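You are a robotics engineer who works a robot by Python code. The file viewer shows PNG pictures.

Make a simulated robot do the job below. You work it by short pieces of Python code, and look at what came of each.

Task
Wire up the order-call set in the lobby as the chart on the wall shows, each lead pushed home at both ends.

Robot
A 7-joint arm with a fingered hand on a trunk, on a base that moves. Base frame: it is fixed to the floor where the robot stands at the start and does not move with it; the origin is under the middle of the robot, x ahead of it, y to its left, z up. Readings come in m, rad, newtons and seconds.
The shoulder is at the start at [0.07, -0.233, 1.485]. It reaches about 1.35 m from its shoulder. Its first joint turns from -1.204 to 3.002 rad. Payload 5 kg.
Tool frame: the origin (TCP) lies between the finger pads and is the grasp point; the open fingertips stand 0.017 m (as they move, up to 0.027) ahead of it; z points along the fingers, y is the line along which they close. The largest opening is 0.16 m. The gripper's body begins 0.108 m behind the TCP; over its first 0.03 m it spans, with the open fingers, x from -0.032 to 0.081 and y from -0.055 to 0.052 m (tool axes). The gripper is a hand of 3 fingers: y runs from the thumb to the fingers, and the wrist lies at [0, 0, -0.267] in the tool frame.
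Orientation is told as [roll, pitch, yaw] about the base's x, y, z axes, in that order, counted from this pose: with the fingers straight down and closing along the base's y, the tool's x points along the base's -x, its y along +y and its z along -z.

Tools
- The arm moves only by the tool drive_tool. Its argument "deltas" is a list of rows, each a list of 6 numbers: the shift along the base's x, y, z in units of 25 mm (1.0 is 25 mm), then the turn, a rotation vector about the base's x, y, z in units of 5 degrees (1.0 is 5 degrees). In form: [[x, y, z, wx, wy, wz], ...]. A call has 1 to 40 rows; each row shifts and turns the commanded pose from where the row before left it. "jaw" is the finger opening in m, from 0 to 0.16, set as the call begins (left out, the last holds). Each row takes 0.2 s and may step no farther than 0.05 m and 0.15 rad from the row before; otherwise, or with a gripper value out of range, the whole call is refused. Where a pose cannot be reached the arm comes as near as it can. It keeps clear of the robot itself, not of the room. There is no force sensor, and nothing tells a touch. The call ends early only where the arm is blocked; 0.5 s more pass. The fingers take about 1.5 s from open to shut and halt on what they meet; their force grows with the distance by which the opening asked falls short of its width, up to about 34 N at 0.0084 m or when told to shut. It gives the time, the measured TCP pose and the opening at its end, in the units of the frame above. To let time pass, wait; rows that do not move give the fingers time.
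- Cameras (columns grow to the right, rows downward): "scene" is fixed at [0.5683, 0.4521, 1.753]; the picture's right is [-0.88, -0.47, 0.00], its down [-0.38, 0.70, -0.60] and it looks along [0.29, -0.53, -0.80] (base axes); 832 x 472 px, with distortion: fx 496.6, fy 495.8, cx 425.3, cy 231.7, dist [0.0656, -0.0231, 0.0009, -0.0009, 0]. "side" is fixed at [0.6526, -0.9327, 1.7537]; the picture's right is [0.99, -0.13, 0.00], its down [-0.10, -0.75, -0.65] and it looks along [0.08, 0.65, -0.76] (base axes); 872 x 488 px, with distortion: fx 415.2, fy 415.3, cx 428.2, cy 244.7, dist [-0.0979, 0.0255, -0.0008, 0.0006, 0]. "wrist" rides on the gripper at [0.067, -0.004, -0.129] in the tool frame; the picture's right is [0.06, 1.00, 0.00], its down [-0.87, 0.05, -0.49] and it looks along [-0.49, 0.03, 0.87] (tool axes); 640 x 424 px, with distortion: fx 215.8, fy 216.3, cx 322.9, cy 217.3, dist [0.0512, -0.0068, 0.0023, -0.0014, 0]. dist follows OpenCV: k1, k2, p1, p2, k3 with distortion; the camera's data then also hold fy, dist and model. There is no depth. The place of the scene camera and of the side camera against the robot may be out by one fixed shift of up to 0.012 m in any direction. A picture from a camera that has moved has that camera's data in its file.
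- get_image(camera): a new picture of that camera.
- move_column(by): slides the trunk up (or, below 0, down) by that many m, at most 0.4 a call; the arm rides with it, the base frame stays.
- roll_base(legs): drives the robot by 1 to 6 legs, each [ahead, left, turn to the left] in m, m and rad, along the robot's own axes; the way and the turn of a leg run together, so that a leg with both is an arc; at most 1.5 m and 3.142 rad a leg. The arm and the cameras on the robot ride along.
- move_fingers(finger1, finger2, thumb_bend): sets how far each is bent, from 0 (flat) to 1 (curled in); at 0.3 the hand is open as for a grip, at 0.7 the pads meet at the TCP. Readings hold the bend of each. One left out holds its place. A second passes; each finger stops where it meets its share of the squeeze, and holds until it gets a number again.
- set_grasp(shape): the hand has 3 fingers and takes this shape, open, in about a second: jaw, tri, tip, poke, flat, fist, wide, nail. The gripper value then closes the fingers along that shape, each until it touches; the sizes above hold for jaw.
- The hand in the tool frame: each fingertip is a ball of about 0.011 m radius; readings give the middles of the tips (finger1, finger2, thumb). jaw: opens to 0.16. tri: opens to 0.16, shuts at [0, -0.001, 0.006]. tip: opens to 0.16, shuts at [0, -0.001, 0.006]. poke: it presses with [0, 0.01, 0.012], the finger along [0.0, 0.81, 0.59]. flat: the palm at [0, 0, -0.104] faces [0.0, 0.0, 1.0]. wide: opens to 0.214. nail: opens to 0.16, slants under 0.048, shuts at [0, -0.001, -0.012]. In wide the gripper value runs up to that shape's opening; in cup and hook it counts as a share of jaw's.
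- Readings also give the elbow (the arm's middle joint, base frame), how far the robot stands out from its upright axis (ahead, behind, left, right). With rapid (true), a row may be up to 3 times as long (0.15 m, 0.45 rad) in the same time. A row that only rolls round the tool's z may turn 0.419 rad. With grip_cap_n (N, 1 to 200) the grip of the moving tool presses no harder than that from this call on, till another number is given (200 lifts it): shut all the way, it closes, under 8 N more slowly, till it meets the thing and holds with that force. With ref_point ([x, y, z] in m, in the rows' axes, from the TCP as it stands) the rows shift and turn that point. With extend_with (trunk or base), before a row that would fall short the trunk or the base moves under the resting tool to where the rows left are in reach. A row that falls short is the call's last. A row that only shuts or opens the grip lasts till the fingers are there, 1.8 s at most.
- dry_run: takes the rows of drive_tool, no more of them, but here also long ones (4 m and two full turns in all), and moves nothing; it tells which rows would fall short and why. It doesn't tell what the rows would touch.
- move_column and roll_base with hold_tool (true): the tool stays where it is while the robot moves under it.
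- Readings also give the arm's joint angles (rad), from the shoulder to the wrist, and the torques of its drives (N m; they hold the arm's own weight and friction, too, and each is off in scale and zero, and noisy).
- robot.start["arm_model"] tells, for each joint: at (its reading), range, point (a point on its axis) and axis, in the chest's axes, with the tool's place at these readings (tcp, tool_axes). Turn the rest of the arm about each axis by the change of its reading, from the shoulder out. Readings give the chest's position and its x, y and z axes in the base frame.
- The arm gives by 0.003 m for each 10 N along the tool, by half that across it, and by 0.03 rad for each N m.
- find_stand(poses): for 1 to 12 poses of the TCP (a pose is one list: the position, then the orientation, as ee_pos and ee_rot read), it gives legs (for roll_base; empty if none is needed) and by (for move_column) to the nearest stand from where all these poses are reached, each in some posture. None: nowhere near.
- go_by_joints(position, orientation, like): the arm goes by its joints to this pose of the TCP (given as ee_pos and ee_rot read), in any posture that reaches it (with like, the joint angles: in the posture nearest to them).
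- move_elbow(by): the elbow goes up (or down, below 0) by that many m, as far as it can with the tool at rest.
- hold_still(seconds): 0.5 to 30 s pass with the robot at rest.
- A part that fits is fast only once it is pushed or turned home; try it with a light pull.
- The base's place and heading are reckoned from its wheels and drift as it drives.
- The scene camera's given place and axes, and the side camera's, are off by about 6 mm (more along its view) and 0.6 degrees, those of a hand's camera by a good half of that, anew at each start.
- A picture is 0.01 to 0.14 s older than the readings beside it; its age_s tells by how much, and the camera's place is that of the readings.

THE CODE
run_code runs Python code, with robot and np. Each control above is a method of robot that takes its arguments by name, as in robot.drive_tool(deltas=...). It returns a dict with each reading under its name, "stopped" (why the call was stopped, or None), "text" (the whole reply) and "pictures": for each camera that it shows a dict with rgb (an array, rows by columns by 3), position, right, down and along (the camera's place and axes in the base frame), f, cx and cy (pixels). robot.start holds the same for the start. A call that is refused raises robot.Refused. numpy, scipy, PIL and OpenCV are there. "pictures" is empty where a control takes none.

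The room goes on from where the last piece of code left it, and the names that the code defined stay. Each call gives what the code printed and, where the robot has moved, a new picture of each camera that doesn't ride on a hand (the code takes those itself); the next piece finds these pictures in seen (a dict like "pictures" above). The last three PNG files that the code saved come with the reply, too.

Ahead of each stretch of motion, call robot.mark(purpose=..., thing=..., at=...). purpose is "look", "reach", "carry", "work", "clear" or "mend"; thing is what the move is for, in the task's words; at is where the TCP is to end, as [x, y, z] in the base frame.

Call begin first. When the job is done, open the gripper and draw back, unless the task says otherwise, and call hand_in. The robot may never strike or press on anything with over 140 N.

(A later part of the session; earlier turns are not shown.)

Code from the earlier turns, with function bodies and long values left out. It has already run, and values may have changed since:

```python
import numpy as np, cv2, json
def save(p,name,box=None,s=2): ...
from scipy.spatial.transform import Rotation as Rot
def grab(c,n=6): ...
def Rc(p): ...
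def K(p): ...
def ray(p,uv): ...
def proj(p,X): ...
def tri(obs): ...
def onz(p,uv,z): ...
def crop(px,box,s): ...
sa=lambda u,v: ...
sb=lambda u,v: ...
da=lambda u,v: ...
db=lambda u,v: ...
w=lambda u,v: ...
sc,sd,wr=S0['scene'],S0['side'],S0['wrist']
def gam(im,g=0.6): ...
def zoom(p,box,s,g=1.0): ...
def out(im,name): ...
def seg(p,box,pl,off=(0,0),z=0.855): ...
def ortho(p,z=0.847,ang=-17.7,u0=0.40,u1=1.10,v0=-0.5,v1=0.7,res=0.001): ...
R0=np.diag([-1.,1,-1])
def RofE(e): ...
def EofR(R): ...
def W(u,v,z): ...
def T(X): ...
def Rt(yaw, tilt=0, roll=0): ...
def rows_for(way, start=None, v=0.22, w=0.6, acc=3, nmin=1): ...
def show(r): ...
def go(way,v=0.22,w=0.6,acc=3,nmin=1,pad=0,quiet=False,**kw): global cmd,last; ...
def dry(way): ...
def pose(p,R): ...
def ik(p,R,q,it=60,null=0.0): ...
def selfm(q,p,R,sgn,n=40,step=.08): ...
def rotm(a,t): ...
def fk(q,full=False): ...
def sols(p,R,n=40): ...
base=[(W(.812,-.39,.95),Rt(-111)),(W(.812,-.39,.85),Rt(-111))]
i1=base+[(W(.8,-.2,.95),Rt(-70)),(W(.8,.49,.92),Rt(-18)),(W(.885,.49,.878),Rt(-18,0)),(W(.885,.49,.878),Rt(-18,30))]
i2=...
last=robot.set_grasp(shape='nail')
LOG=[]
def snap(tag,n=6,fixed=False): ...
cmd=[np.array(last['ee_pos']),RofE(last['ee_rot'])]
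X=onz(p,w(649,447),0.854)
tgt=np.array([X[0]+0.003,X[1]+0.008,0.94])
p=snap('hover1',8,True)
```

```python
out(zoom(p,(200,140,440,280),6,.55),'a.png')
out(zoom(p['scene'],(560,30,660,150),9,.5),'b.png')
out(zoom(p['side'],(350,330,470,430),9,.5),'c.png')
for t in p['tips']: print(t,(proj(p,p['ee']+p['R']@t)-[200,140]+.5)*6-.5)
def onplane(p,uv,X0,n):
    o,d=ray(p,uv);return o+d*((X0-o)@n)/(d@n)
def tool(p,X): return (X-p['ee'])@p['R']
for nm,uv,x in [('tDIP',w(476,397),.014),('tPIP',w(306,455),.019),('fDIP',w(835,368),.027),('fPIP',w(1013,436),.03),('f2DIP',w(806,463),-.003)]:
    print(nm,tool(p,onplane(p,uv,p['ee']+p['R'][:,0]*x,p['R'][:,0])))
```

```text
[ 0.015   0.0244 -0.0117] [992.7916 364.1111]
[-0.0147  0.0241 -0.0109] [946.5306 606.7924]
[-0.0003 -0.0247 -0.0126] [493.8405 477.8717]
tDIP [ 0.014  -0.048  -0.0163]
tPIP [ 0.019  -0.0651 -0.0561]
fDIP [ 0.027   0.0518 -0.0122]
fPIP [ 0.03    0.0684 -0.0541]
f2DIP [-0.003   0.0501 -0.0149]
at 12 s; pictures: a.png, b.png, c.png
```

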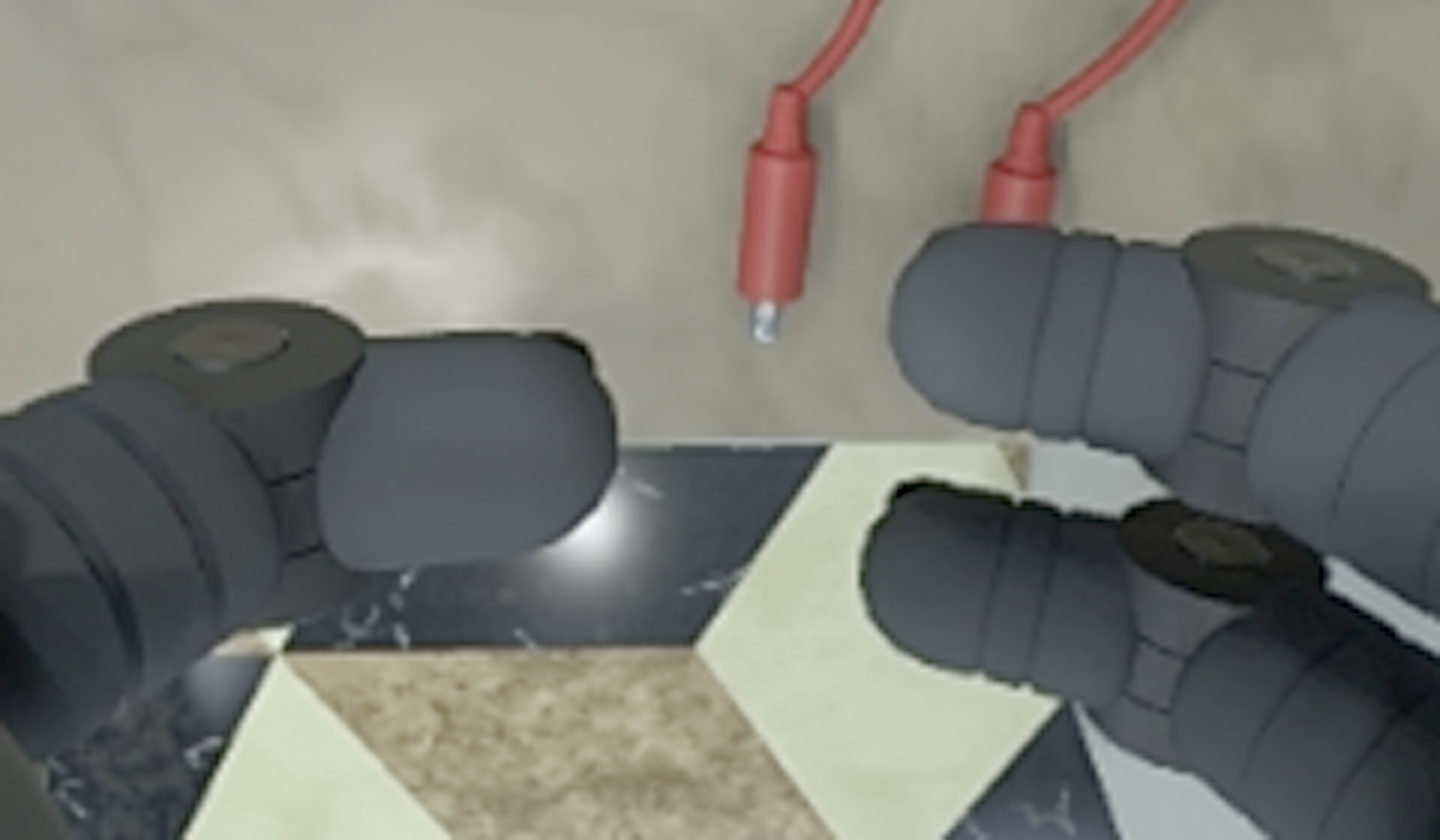

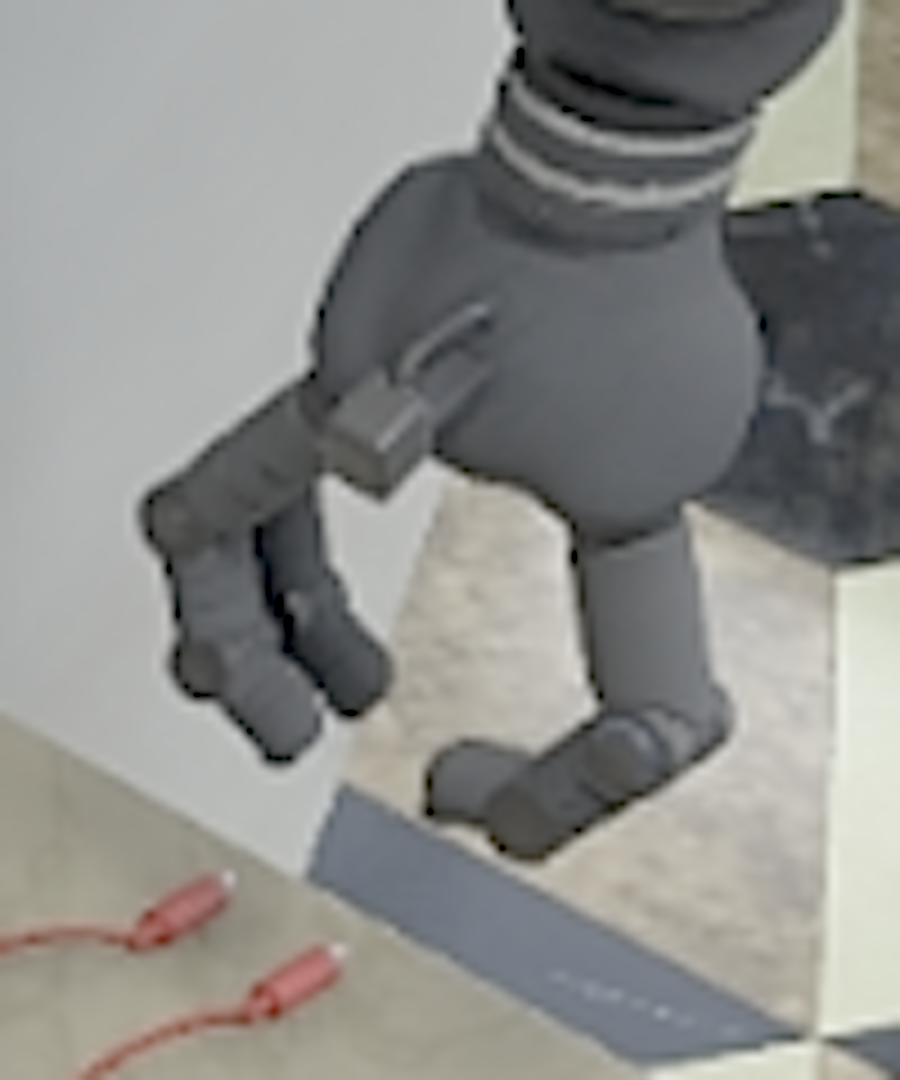

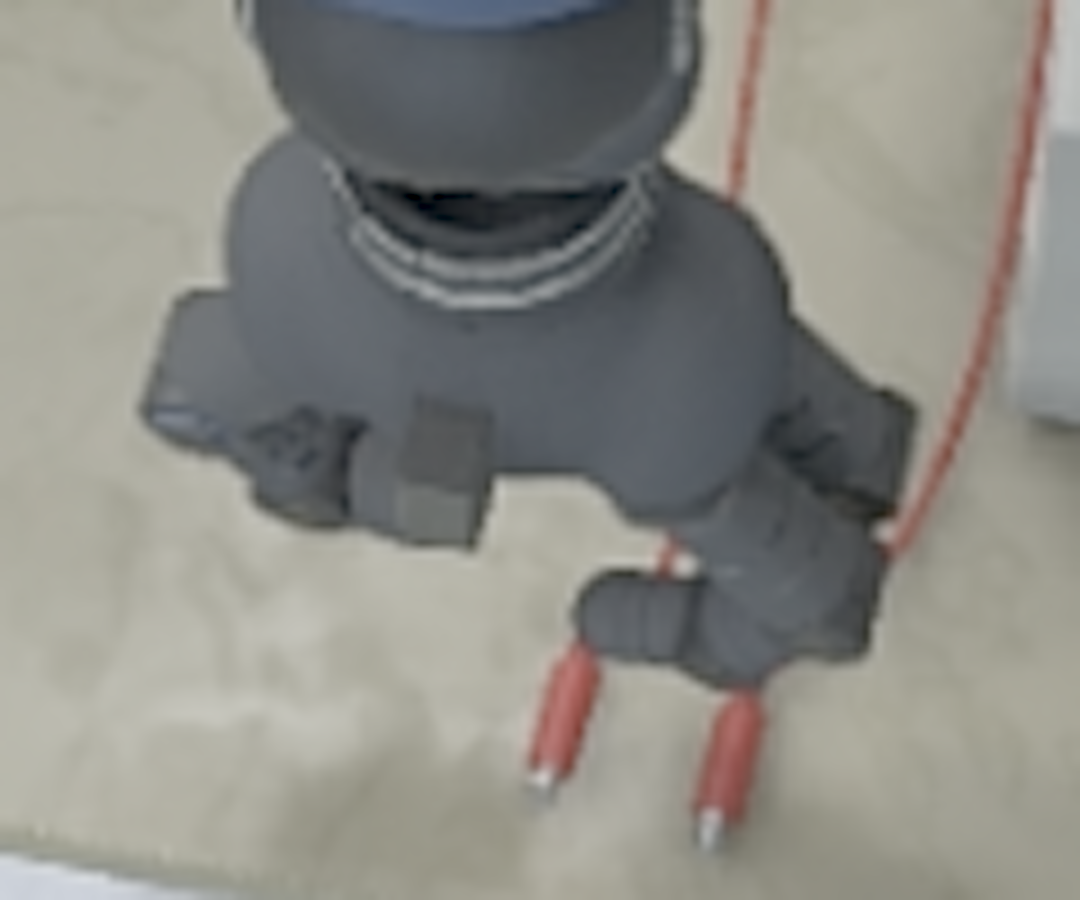

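```python
last=robot.move_fingers(finger1=0.85,finger2=0.65,thumb_bend=0.65)
show(last)
p=snap('hover1b',8,True)
out(zoom(p,(160,100,480,320),4,.55),'a.png')
out(zoom(p['scene'],(560,30,660,150),9,.5),'b.png')
out(zoom(p['side'],(350,330,470,430),9,.5),'c.png')
```

```text
t 13.4 stop None pos [ 0.6531 -0.6318  0.9424] uvz [ 0.8143 -0.4033  0.9424] rot [   0.11    0.11 -110.98] 
  err mm(uvz) [-1.2  1.4  2.4] deg [ 0.07 -0.15  0.02] gap 0.0059 bend [0.79, 0.7, 0.65] 
  tips [[0.0154, -0.0049, -0.0108], [-0.015, 0.0155, 0.0018], [-0.0004, -0.0148, -0.0016]] 
  q [0.325, 1.497, -0.613, 1.367, -1.269, -0.016, 1.763] tau [18.92, 47.22, 13.88, -1.2, 0.05, -0.19, -0.24]
at 13 s; pictures: scene, side, a.png, b.png, c.png
```

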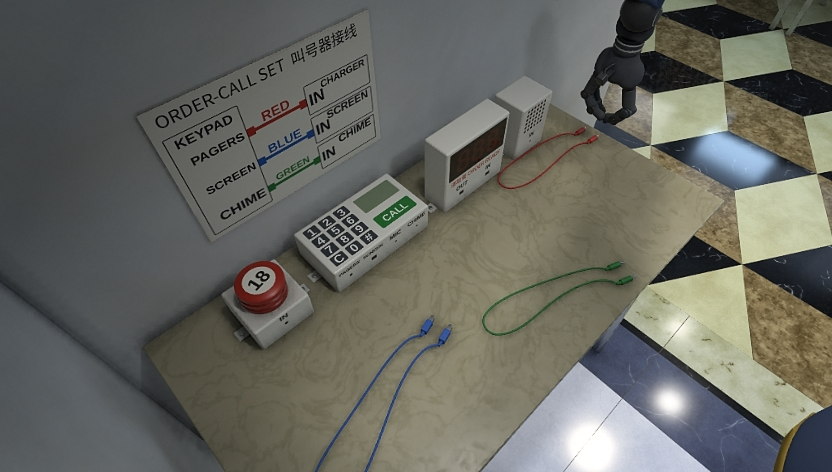

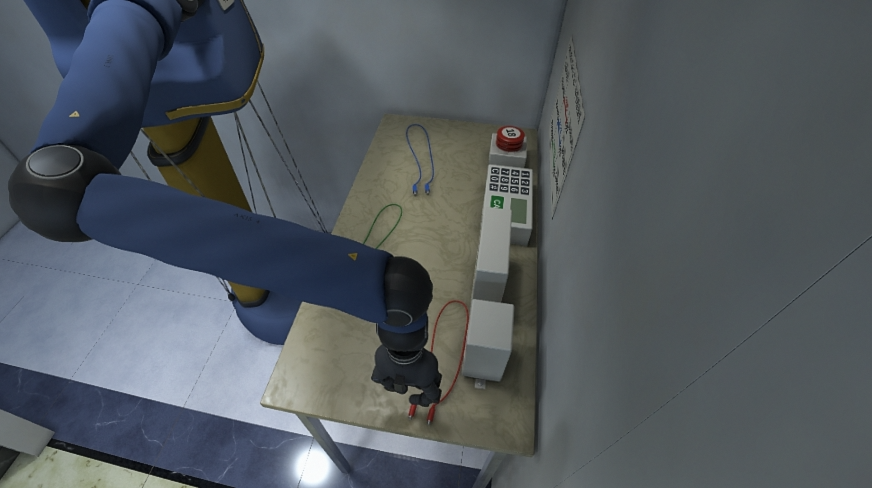

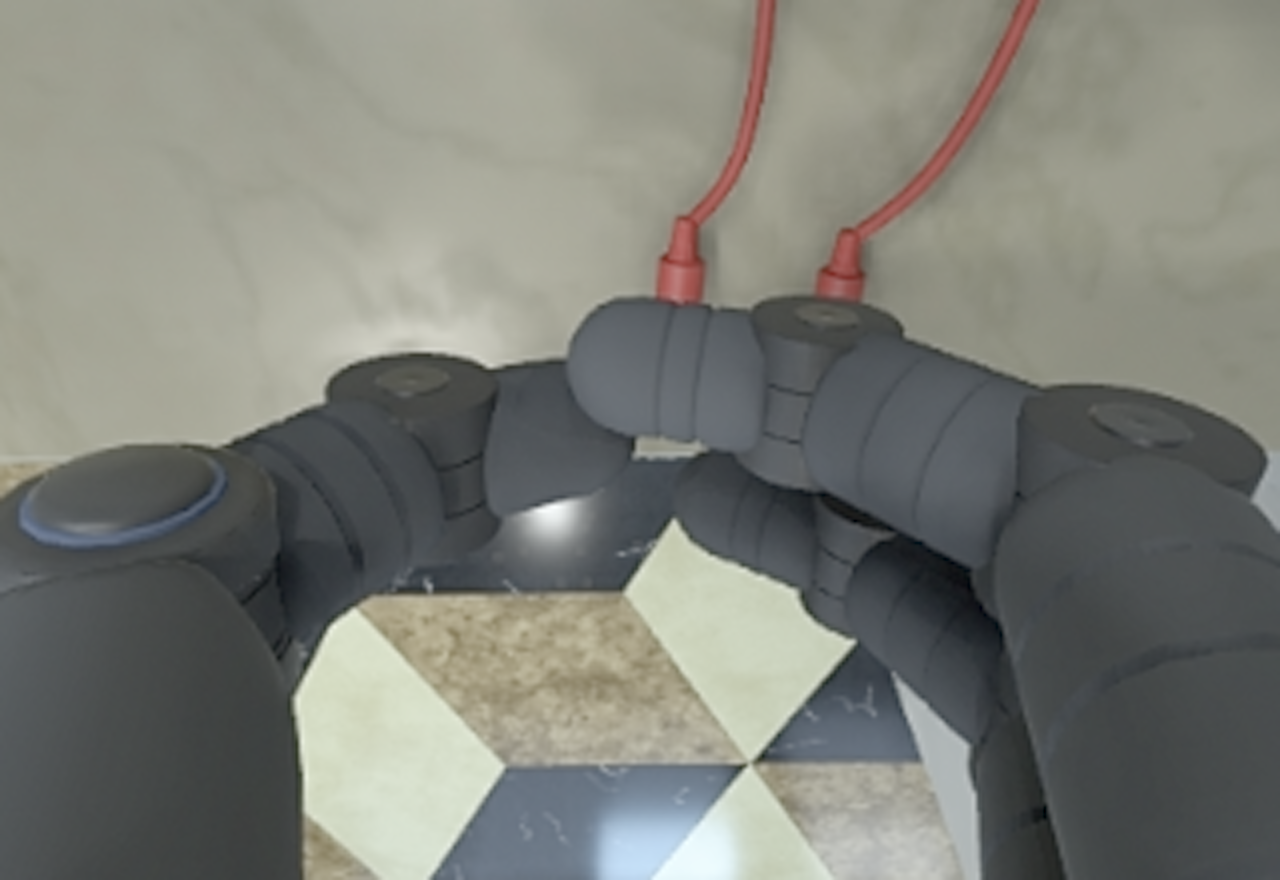

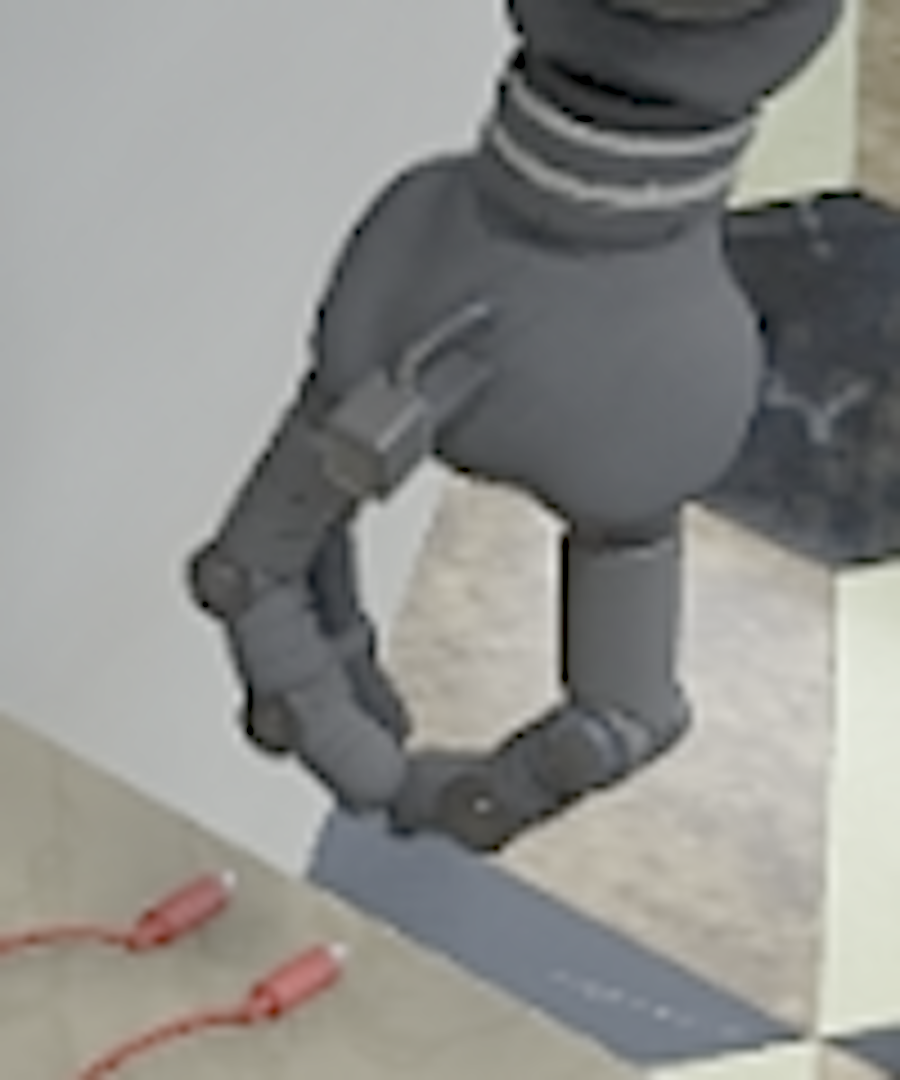

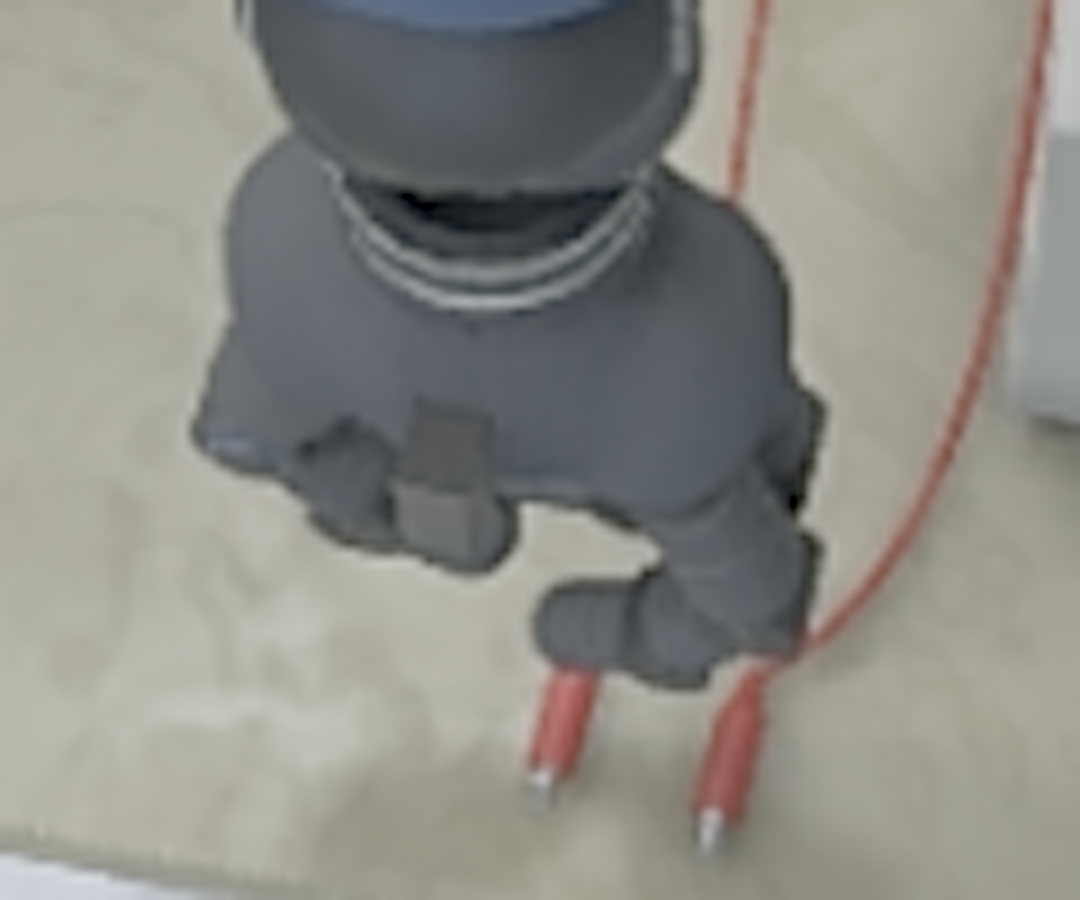

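```python
r=robot.get_image(camera='wrist');print(r['text'])
q=lambda u,v:crop((u,v),(160,100),4)
for nm,uv,x in [('tDIP',q(412,380),.014),('tPIP',q(122,492),.019),('fDIP',q(828,316),.028),('fPIP',q(1140,422),.03)]:
    print(nm,tool(p,onplane(p,uv,p['ee']+p['R'][:,0]*x,p['R'][:,0])))
p0=LOG[0]
for nm,uv,x in [('tDIP',w(335,385),.014),('tPIP',w(298,456),.019),('fDIP',w(971,372),.028),('fPIP',w(1038,440),.03)]:
    print(nm,tool(p0,onplane(p0,uv,p0['ee']+p0['R'][:,0]*x,p0['R'][:,0])))
```

```text
taken
tDIP [ 0.014  -0.036  -0.0095]
tPIP [ 0.019  -0.054  -0.0517]
fDIP [ 0.028   0.0233 -0.0111]
fPIP [ 0.03    0.0494 -0.0456]
tDIP [ 0.014  -0.084  -0.0156]
tPIP [ 0.019  -0.0638 -0.0578]
fDIP [ 0.028   0.0875 -0.0154]
fPIP [ 0.03    0.0711 -0.057 ]
at 13 s; pictures: none, as the robot has not moved
```

```python
print(r.keys())
last=robot.hold_still(seconds=0.5);show(last)
for t in last['fingertips']: print(t,(proj(p,p['ee']+p['R']@t)-[160,100]+.5)*4-.5)
```

```text
dict_keys(['stopped', 'text', 'taken', 'pictures'])
t 13.9 stop None pos [ 0.6531 -0.6317  0.9424] uvz [ 0.8142 -0.4032  0.9424] rot [   0.11    0.11 -110.98] 
  err mm(uvz) [-1.2  1.5  2.4] deg [ 0.07 -0.15  0.02] gap 0.0067 bend [0.8, 0.65, 0.64] 
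  tips [[0.0153, -0.0072, -0.0121], [-0.015, 0.0212, 0.0063], [0.0001, -0.0169, -0.0013]] 
  q [0.326, 1.497, -0.613, 1.367, -1.269, -0.016, 1.763] tau [19.16, 47.08, 13.85, -1.38, 0.1, -0.22, -0.25]
[0.0153, -0.0072, -0.0121] [607.4659 390.0805]
[-0.015, 0.0212, 0.0063] [761.5811 509.7741]
[0.0001, -0.0169, -0.0013] [548.0925 444.5784]
at 14 s; pictures: scene, side
```

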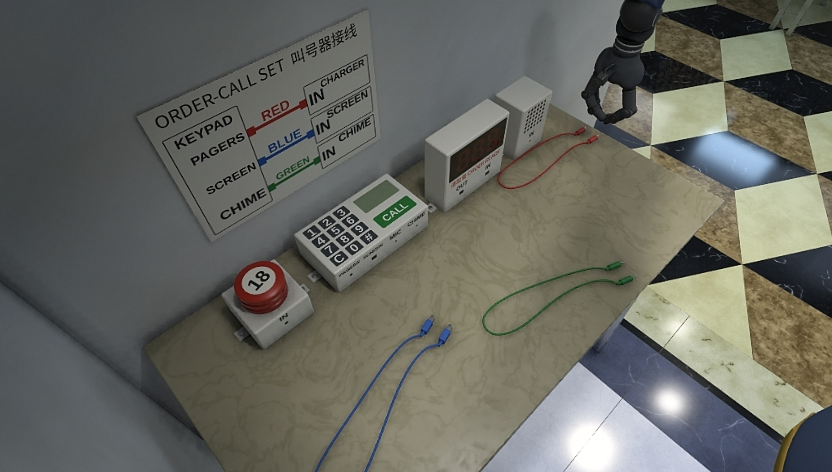

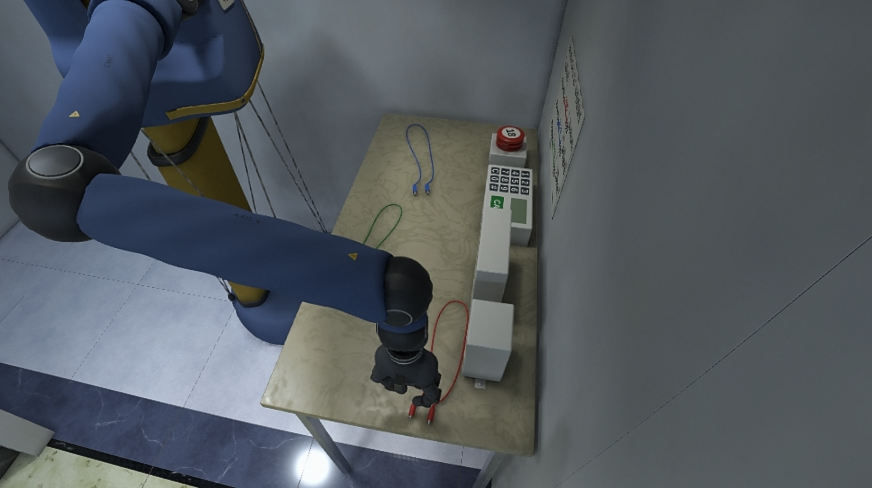

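```python
last=robot.hold_still(seconds=1.0);show(last)
p=snap('hover1c',8,True)
out(zoom(p,(160,100,480,320),4,.55),'a.png')
for t in last['fingertips']: print(t,(proj(p,p['ee']+p['R']@t)-[160,100]+.5)*4-.5)
```

```text
t 14.9 stop None pos [ 0.6531 -0.6318  0.9424] uvz [ 0.8143 -0.4033  0.9424] rot [   0.11    0.11 -110.98] 
  err mm(uvz) [-1.2  1.4  2.4] deg [ 0.07 -0.15  0.02] gap 0.0145 bend [0.84, 0.65, 0.65] 
  tips [[0.0147, -0.0145, -0.0183], [-0.015, 0.0212, 0.0063], [-0.0002, -0.0221, 0.0052]] 
  q [0.326, 1.497, -0.613, 1.367, -1.269, -0.016, 1.763] tau [18.95, 47.2, 13.95, -1.19, -0.02, -0.21, -0.3]
[0.0147, -0.0145, -0.0183] [552.9652 409.2788]
[-0.015, 0.0212, 0.0063] [761.5681 509.716 ]
[-0.0002, -0.0221, 0.0052] [521.4793 426.7999]
at 15 s; pictures: scene, side, a.png
```

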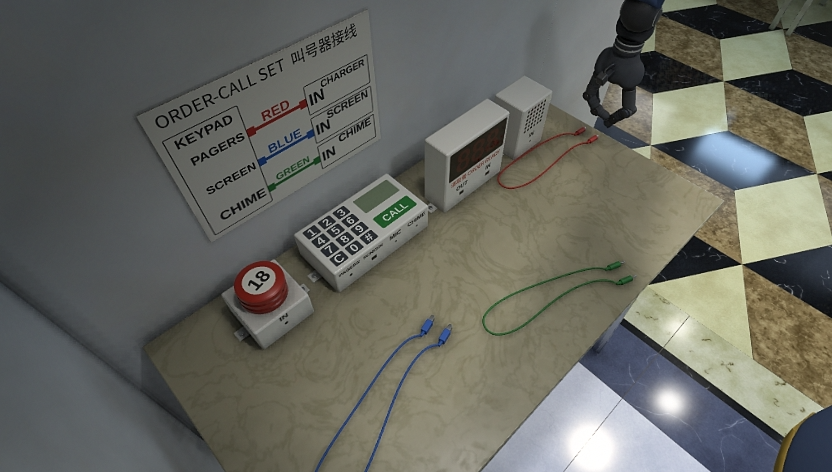

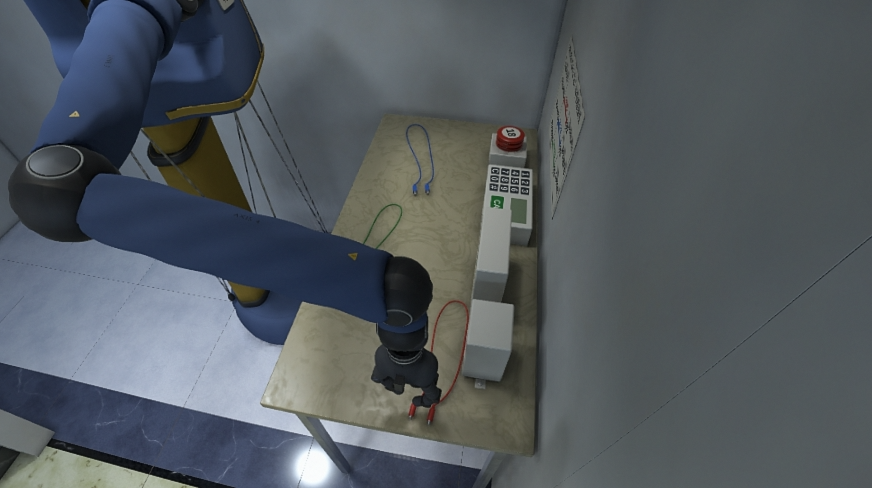

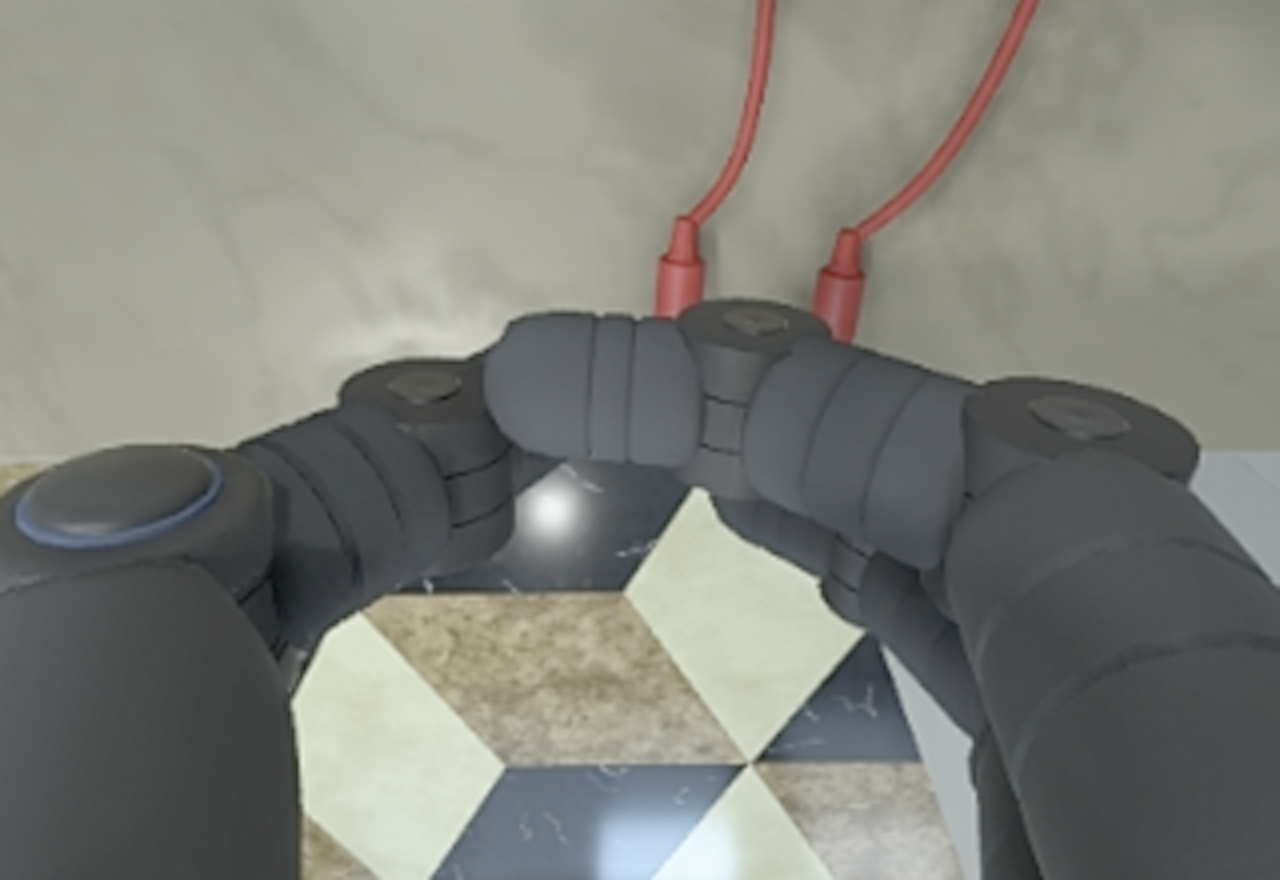

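```python
last=robot.set_grasp(shape='poke');show(last)
p=snap('poke',4,True)
out(zoom(p,(100,60,600,400),2.5,.55),'a.png')
out(zoom(p['scene'],(560,30,660,150),9,.5),'b.png')
```

```text
t 16.5 stop None pos [ 0.6531 -0.6318  0.9425] uvz [ 0.8143 -0.4033  0.9425] rot [   0.11    0.11 -110.98] 
  err mm(uvz) [-1.2  1.4  2.5] deg [ 0.07 -0.15  0.02] gap 0.0 bend [0.73, 0.68, 1.0] 
  tips [[0.0151, 0.0174, -0.0198], [-0.0149, 0.028, -0.0169], [0.0002, 0.0299, -0.0146]] 
  q [0.325, 1.497, -0.613, 1.367, -1.269, -0.014, 1.763] tau [18.86, 46.71, 13.81, -1.58, 0.05, -0.22, -0.27]
at 16 s; pictures: scene, side, a.png, b.png
```

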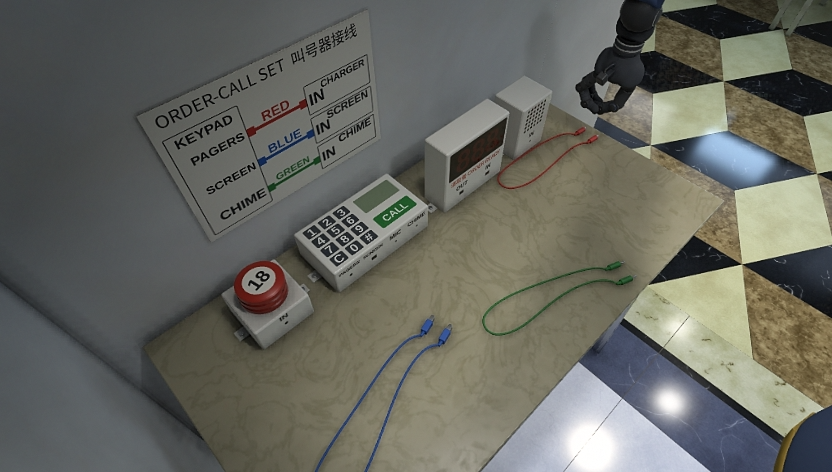

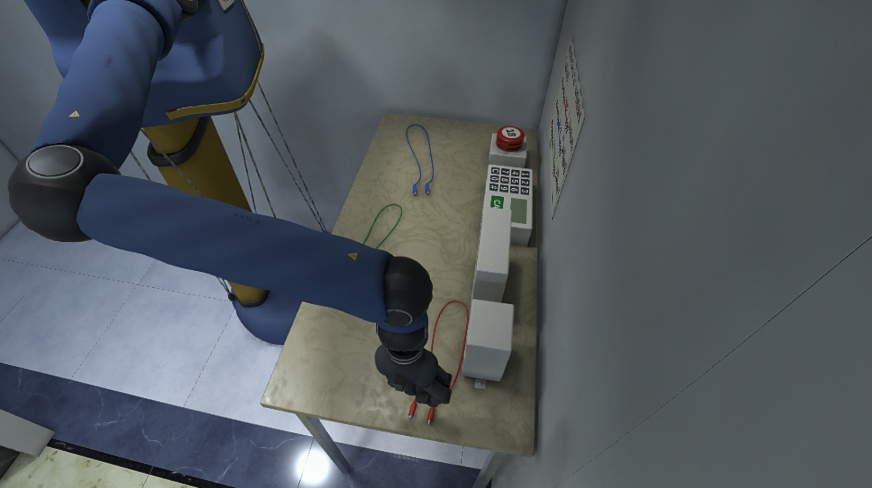

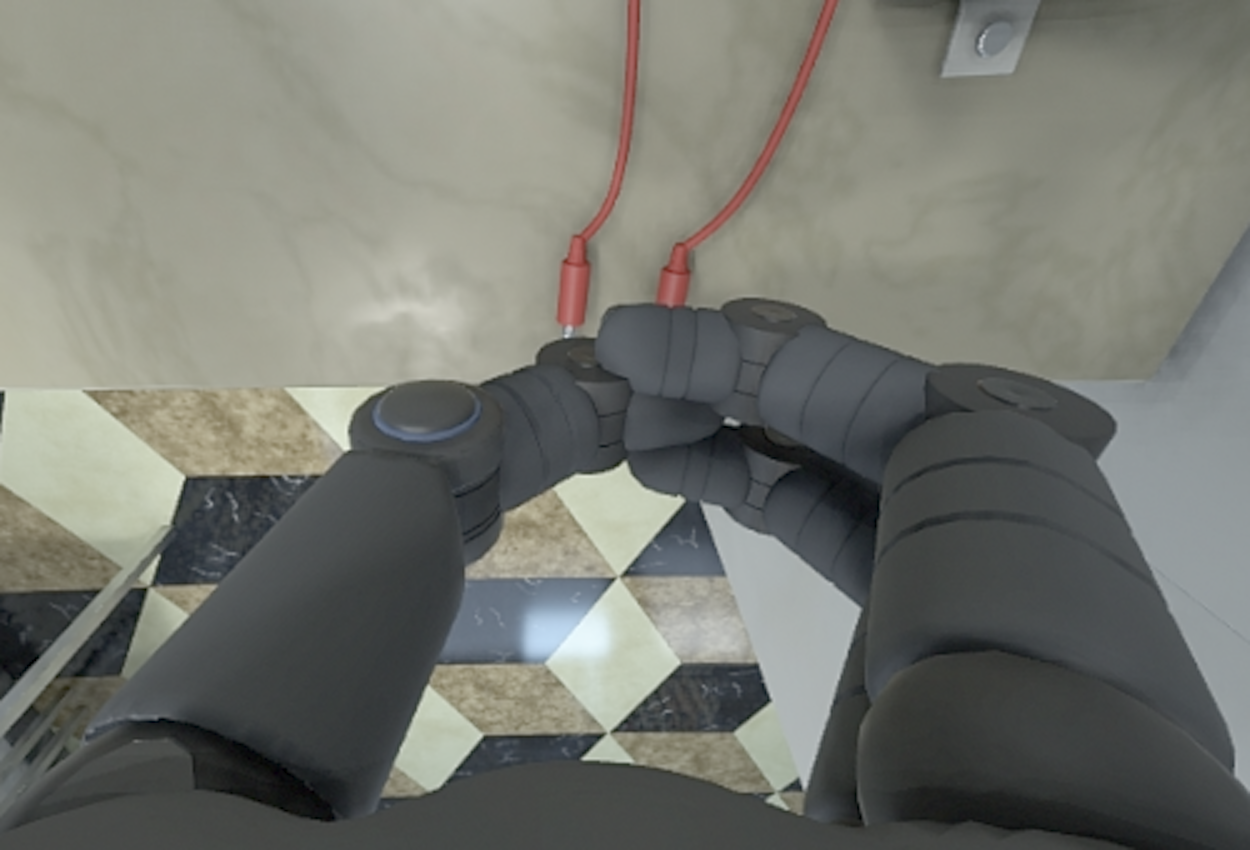

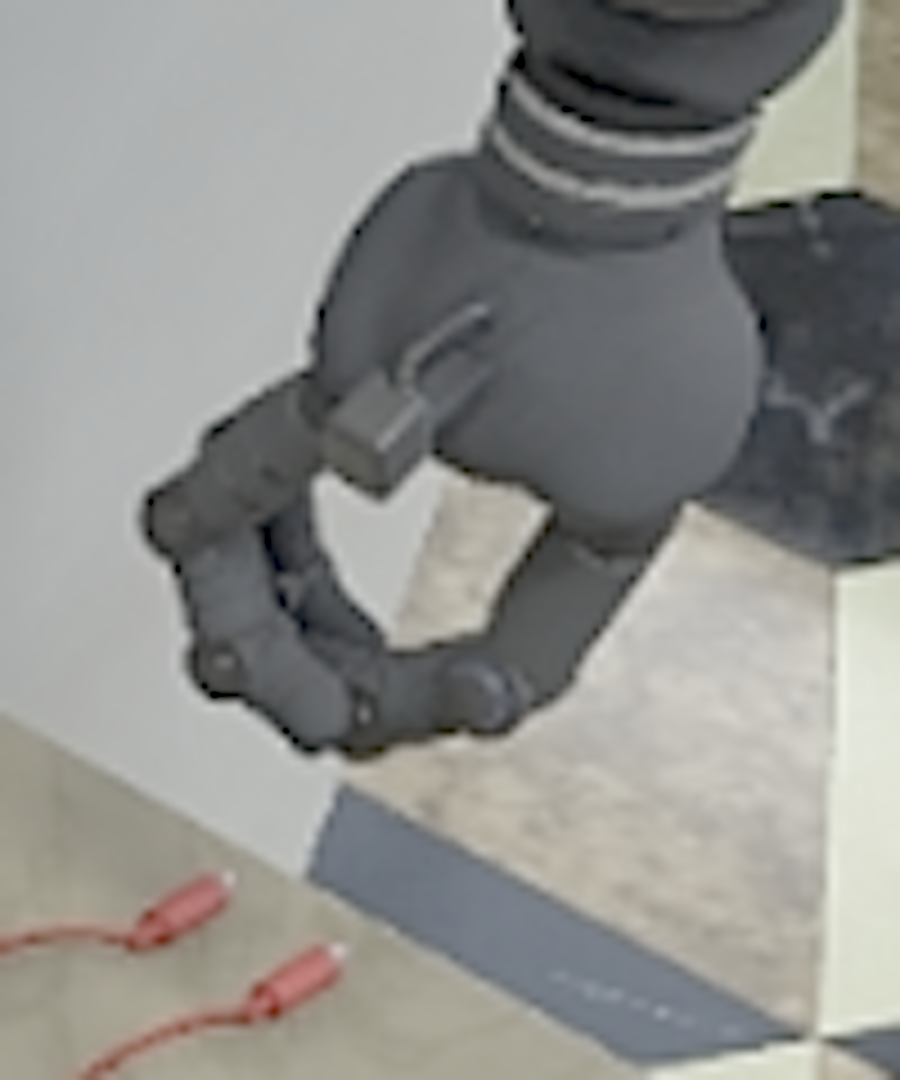

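```python
last=robot.hold_still(seconds=1.5);show(last)
p=snap('poke2',4,False)
out(zoom(p,(100,60,600,400),2.5,.55),'a.png')
```

```text
t 18.0 stop None pos [ 0.6531 -0.6317  0.9424] uvz [ 0.8142 -0.4032  0.9424] rot [   0.11    0.11 -110.98] 
  err mm(uvz) [-1.2  1.5  2.4] deg [ 0.07 -0.15  0.02] gap 0.0 bend [0.73, 0.68, 1.0] 
  tips [[0.0156, 0.0193, -0.0229], [-0.0152, 0.0294, -0.0205], [0.0001, 0.0313, -0.0186]] 
  q [0.326, 1.497, -0.613, 1.367, -1.269, -0.016, 1.763] tau [18.87, 47.14, 13.95, -1.11, 0.11, -0.16, -0.26]
at 18 s; pictures: scene, side, a.png
```

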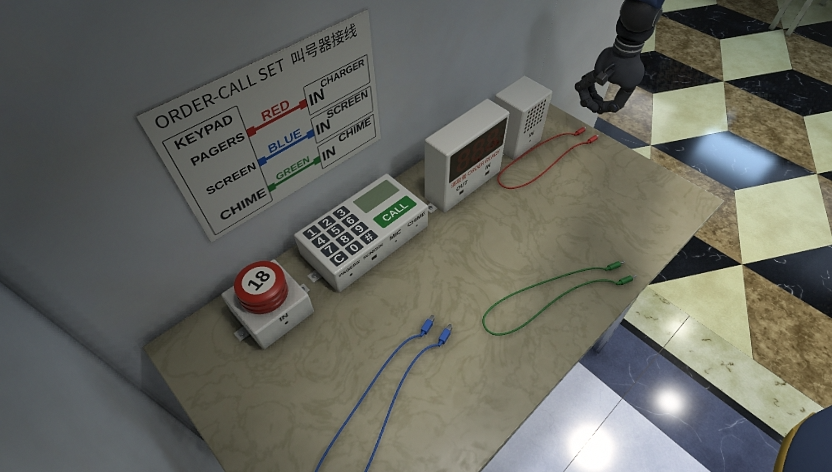

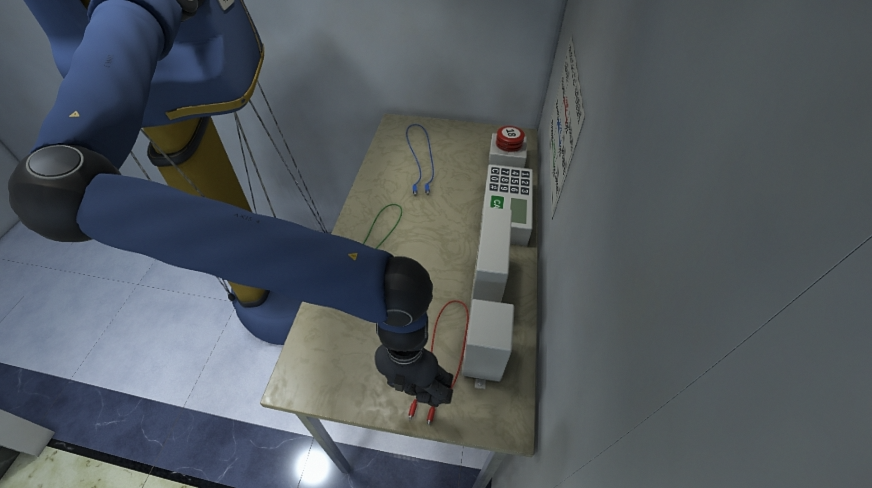

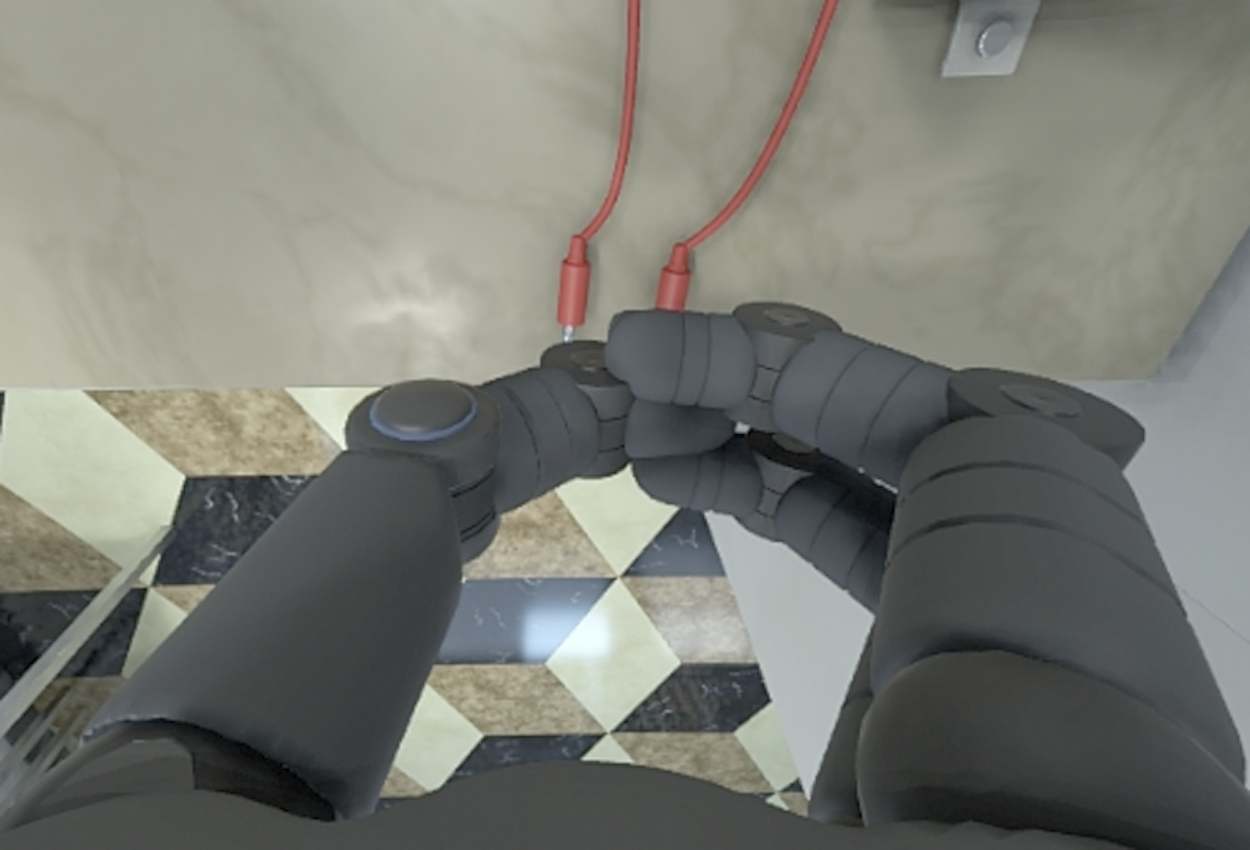

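```python
def RP(head,pitch=0,roll=0): # plug frame: columns a (forward), e (left), n (up); pitch>0 nose up
    return (Rot.from_euler('z',head,degrees=True)*Rot.from_euler('y',-pitch,degrees=True)*Rot.from_euler('x',roll,degrees=True)).as_matrix()
def RG(theta=23,alpha=28): return (Rot.from_euler('y',-theta,degrees=True)*Rot.from_euler('z',alpha,degrees=True)).as_matrix()@R0
Ct=np.array([-0.0075,-0.0005,0.0058])
def pinchpose(C,head,theta=23,alpha=28,pitch=0,roll=0):
    R=RP(head,pitch,roll)@RG(theta,alpha);return (np.array(C)-R@Ct,R)
h1=[l for l in LOG if l['tag']=='hover1'][0]
c6=lambda u,v:crop((u,v),(200,140),6)
Xr=onz(h1,c6(784,160),.853);Xf=onz(h1,c6(770,290),.853);print(Xr,Xf,np.linalg.norm(Xf-Xr),np.degrees(np.arctan2(*(Xf-Xr)[[1,0]])))
last=robot.move_fingers(finger2=0.65,thumb_bend=0.65);show(last)
C=Xr+(Xf-Xr)*.26;C[2]=0.895
tg=pinchpose(C,-111);print(dry([tg,pinchpose(C-[0,0,.04],-111)]))
go([tg],v=.08,w=.35,pad=1)
p=snap('pre1',8,True)
out(zoom(p,(0,0,640,424),2,.7),'a.png')
out(zoom(p['side'],(350,300,490,440),7,.5),'b.png')
```

```text
[ 0.6624 -0.6298  0.853 ] [ 0.6534 -0.6515  0.853 ] 0.023528188354481783 -112.6123066562768
t 19.3 stop None pos [ 0.6531 -0.6318  0.9424] uvz [ 0.8143 -0.4033  0.9424] rot [   0.11    0.11 -110.98] 
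  err mm(uvz) [-1.2  1.4  2.4] deg [ 0.07 -0.15  0.02] gap 0.0044 bend [0.77, 0.73, 0.93] 
  tips [[0.0155, 0.0102, -0.0235], [-0.0145, 0.0156, -0.0141], [0.0, 0.0209, -0.0202]] 
  q [0.325, 1.497, -0.613, 1.367, -1.269, -0.016, 1.763] tau [19.37, 46.88, 13.98, -1.2, 0.08, -0.15, -0.24]
every row is in reach
fingertips at the last pose, as now bent (base frame): [[0.67, -0.6, 0.875], [0.679, -0.631, 0.875], [0.682, -0.615, 0.874]]
t 21.8 stop None pos [ 0.6585 -0.6236  0.9001] uvz [ 0.8169 -0.3939  0.9001] rot [-11.17 -19.77 -81.25] 
  err mm(uvz) [-2.5  2.1  2.4] deg [ 0.42 -0.03 -0.22] gap 0.0044 bend [0.78, 0.74, 0.89] 
  tips [[0.0148, 0.0077, -0.0239], [-0.0146, 0.0131, -0.0132], [0.0006, 0.0193, -0.0192]] 
  q [0.494, 1.349, -0.763, 1.426, -1.433, -0.531, 1.464] tau [23.87, 40.32, 13.39, 0.84, -0.52, -0.85, -0.2]
at 22 s; pictures: scene, side, a.png, b.png
```

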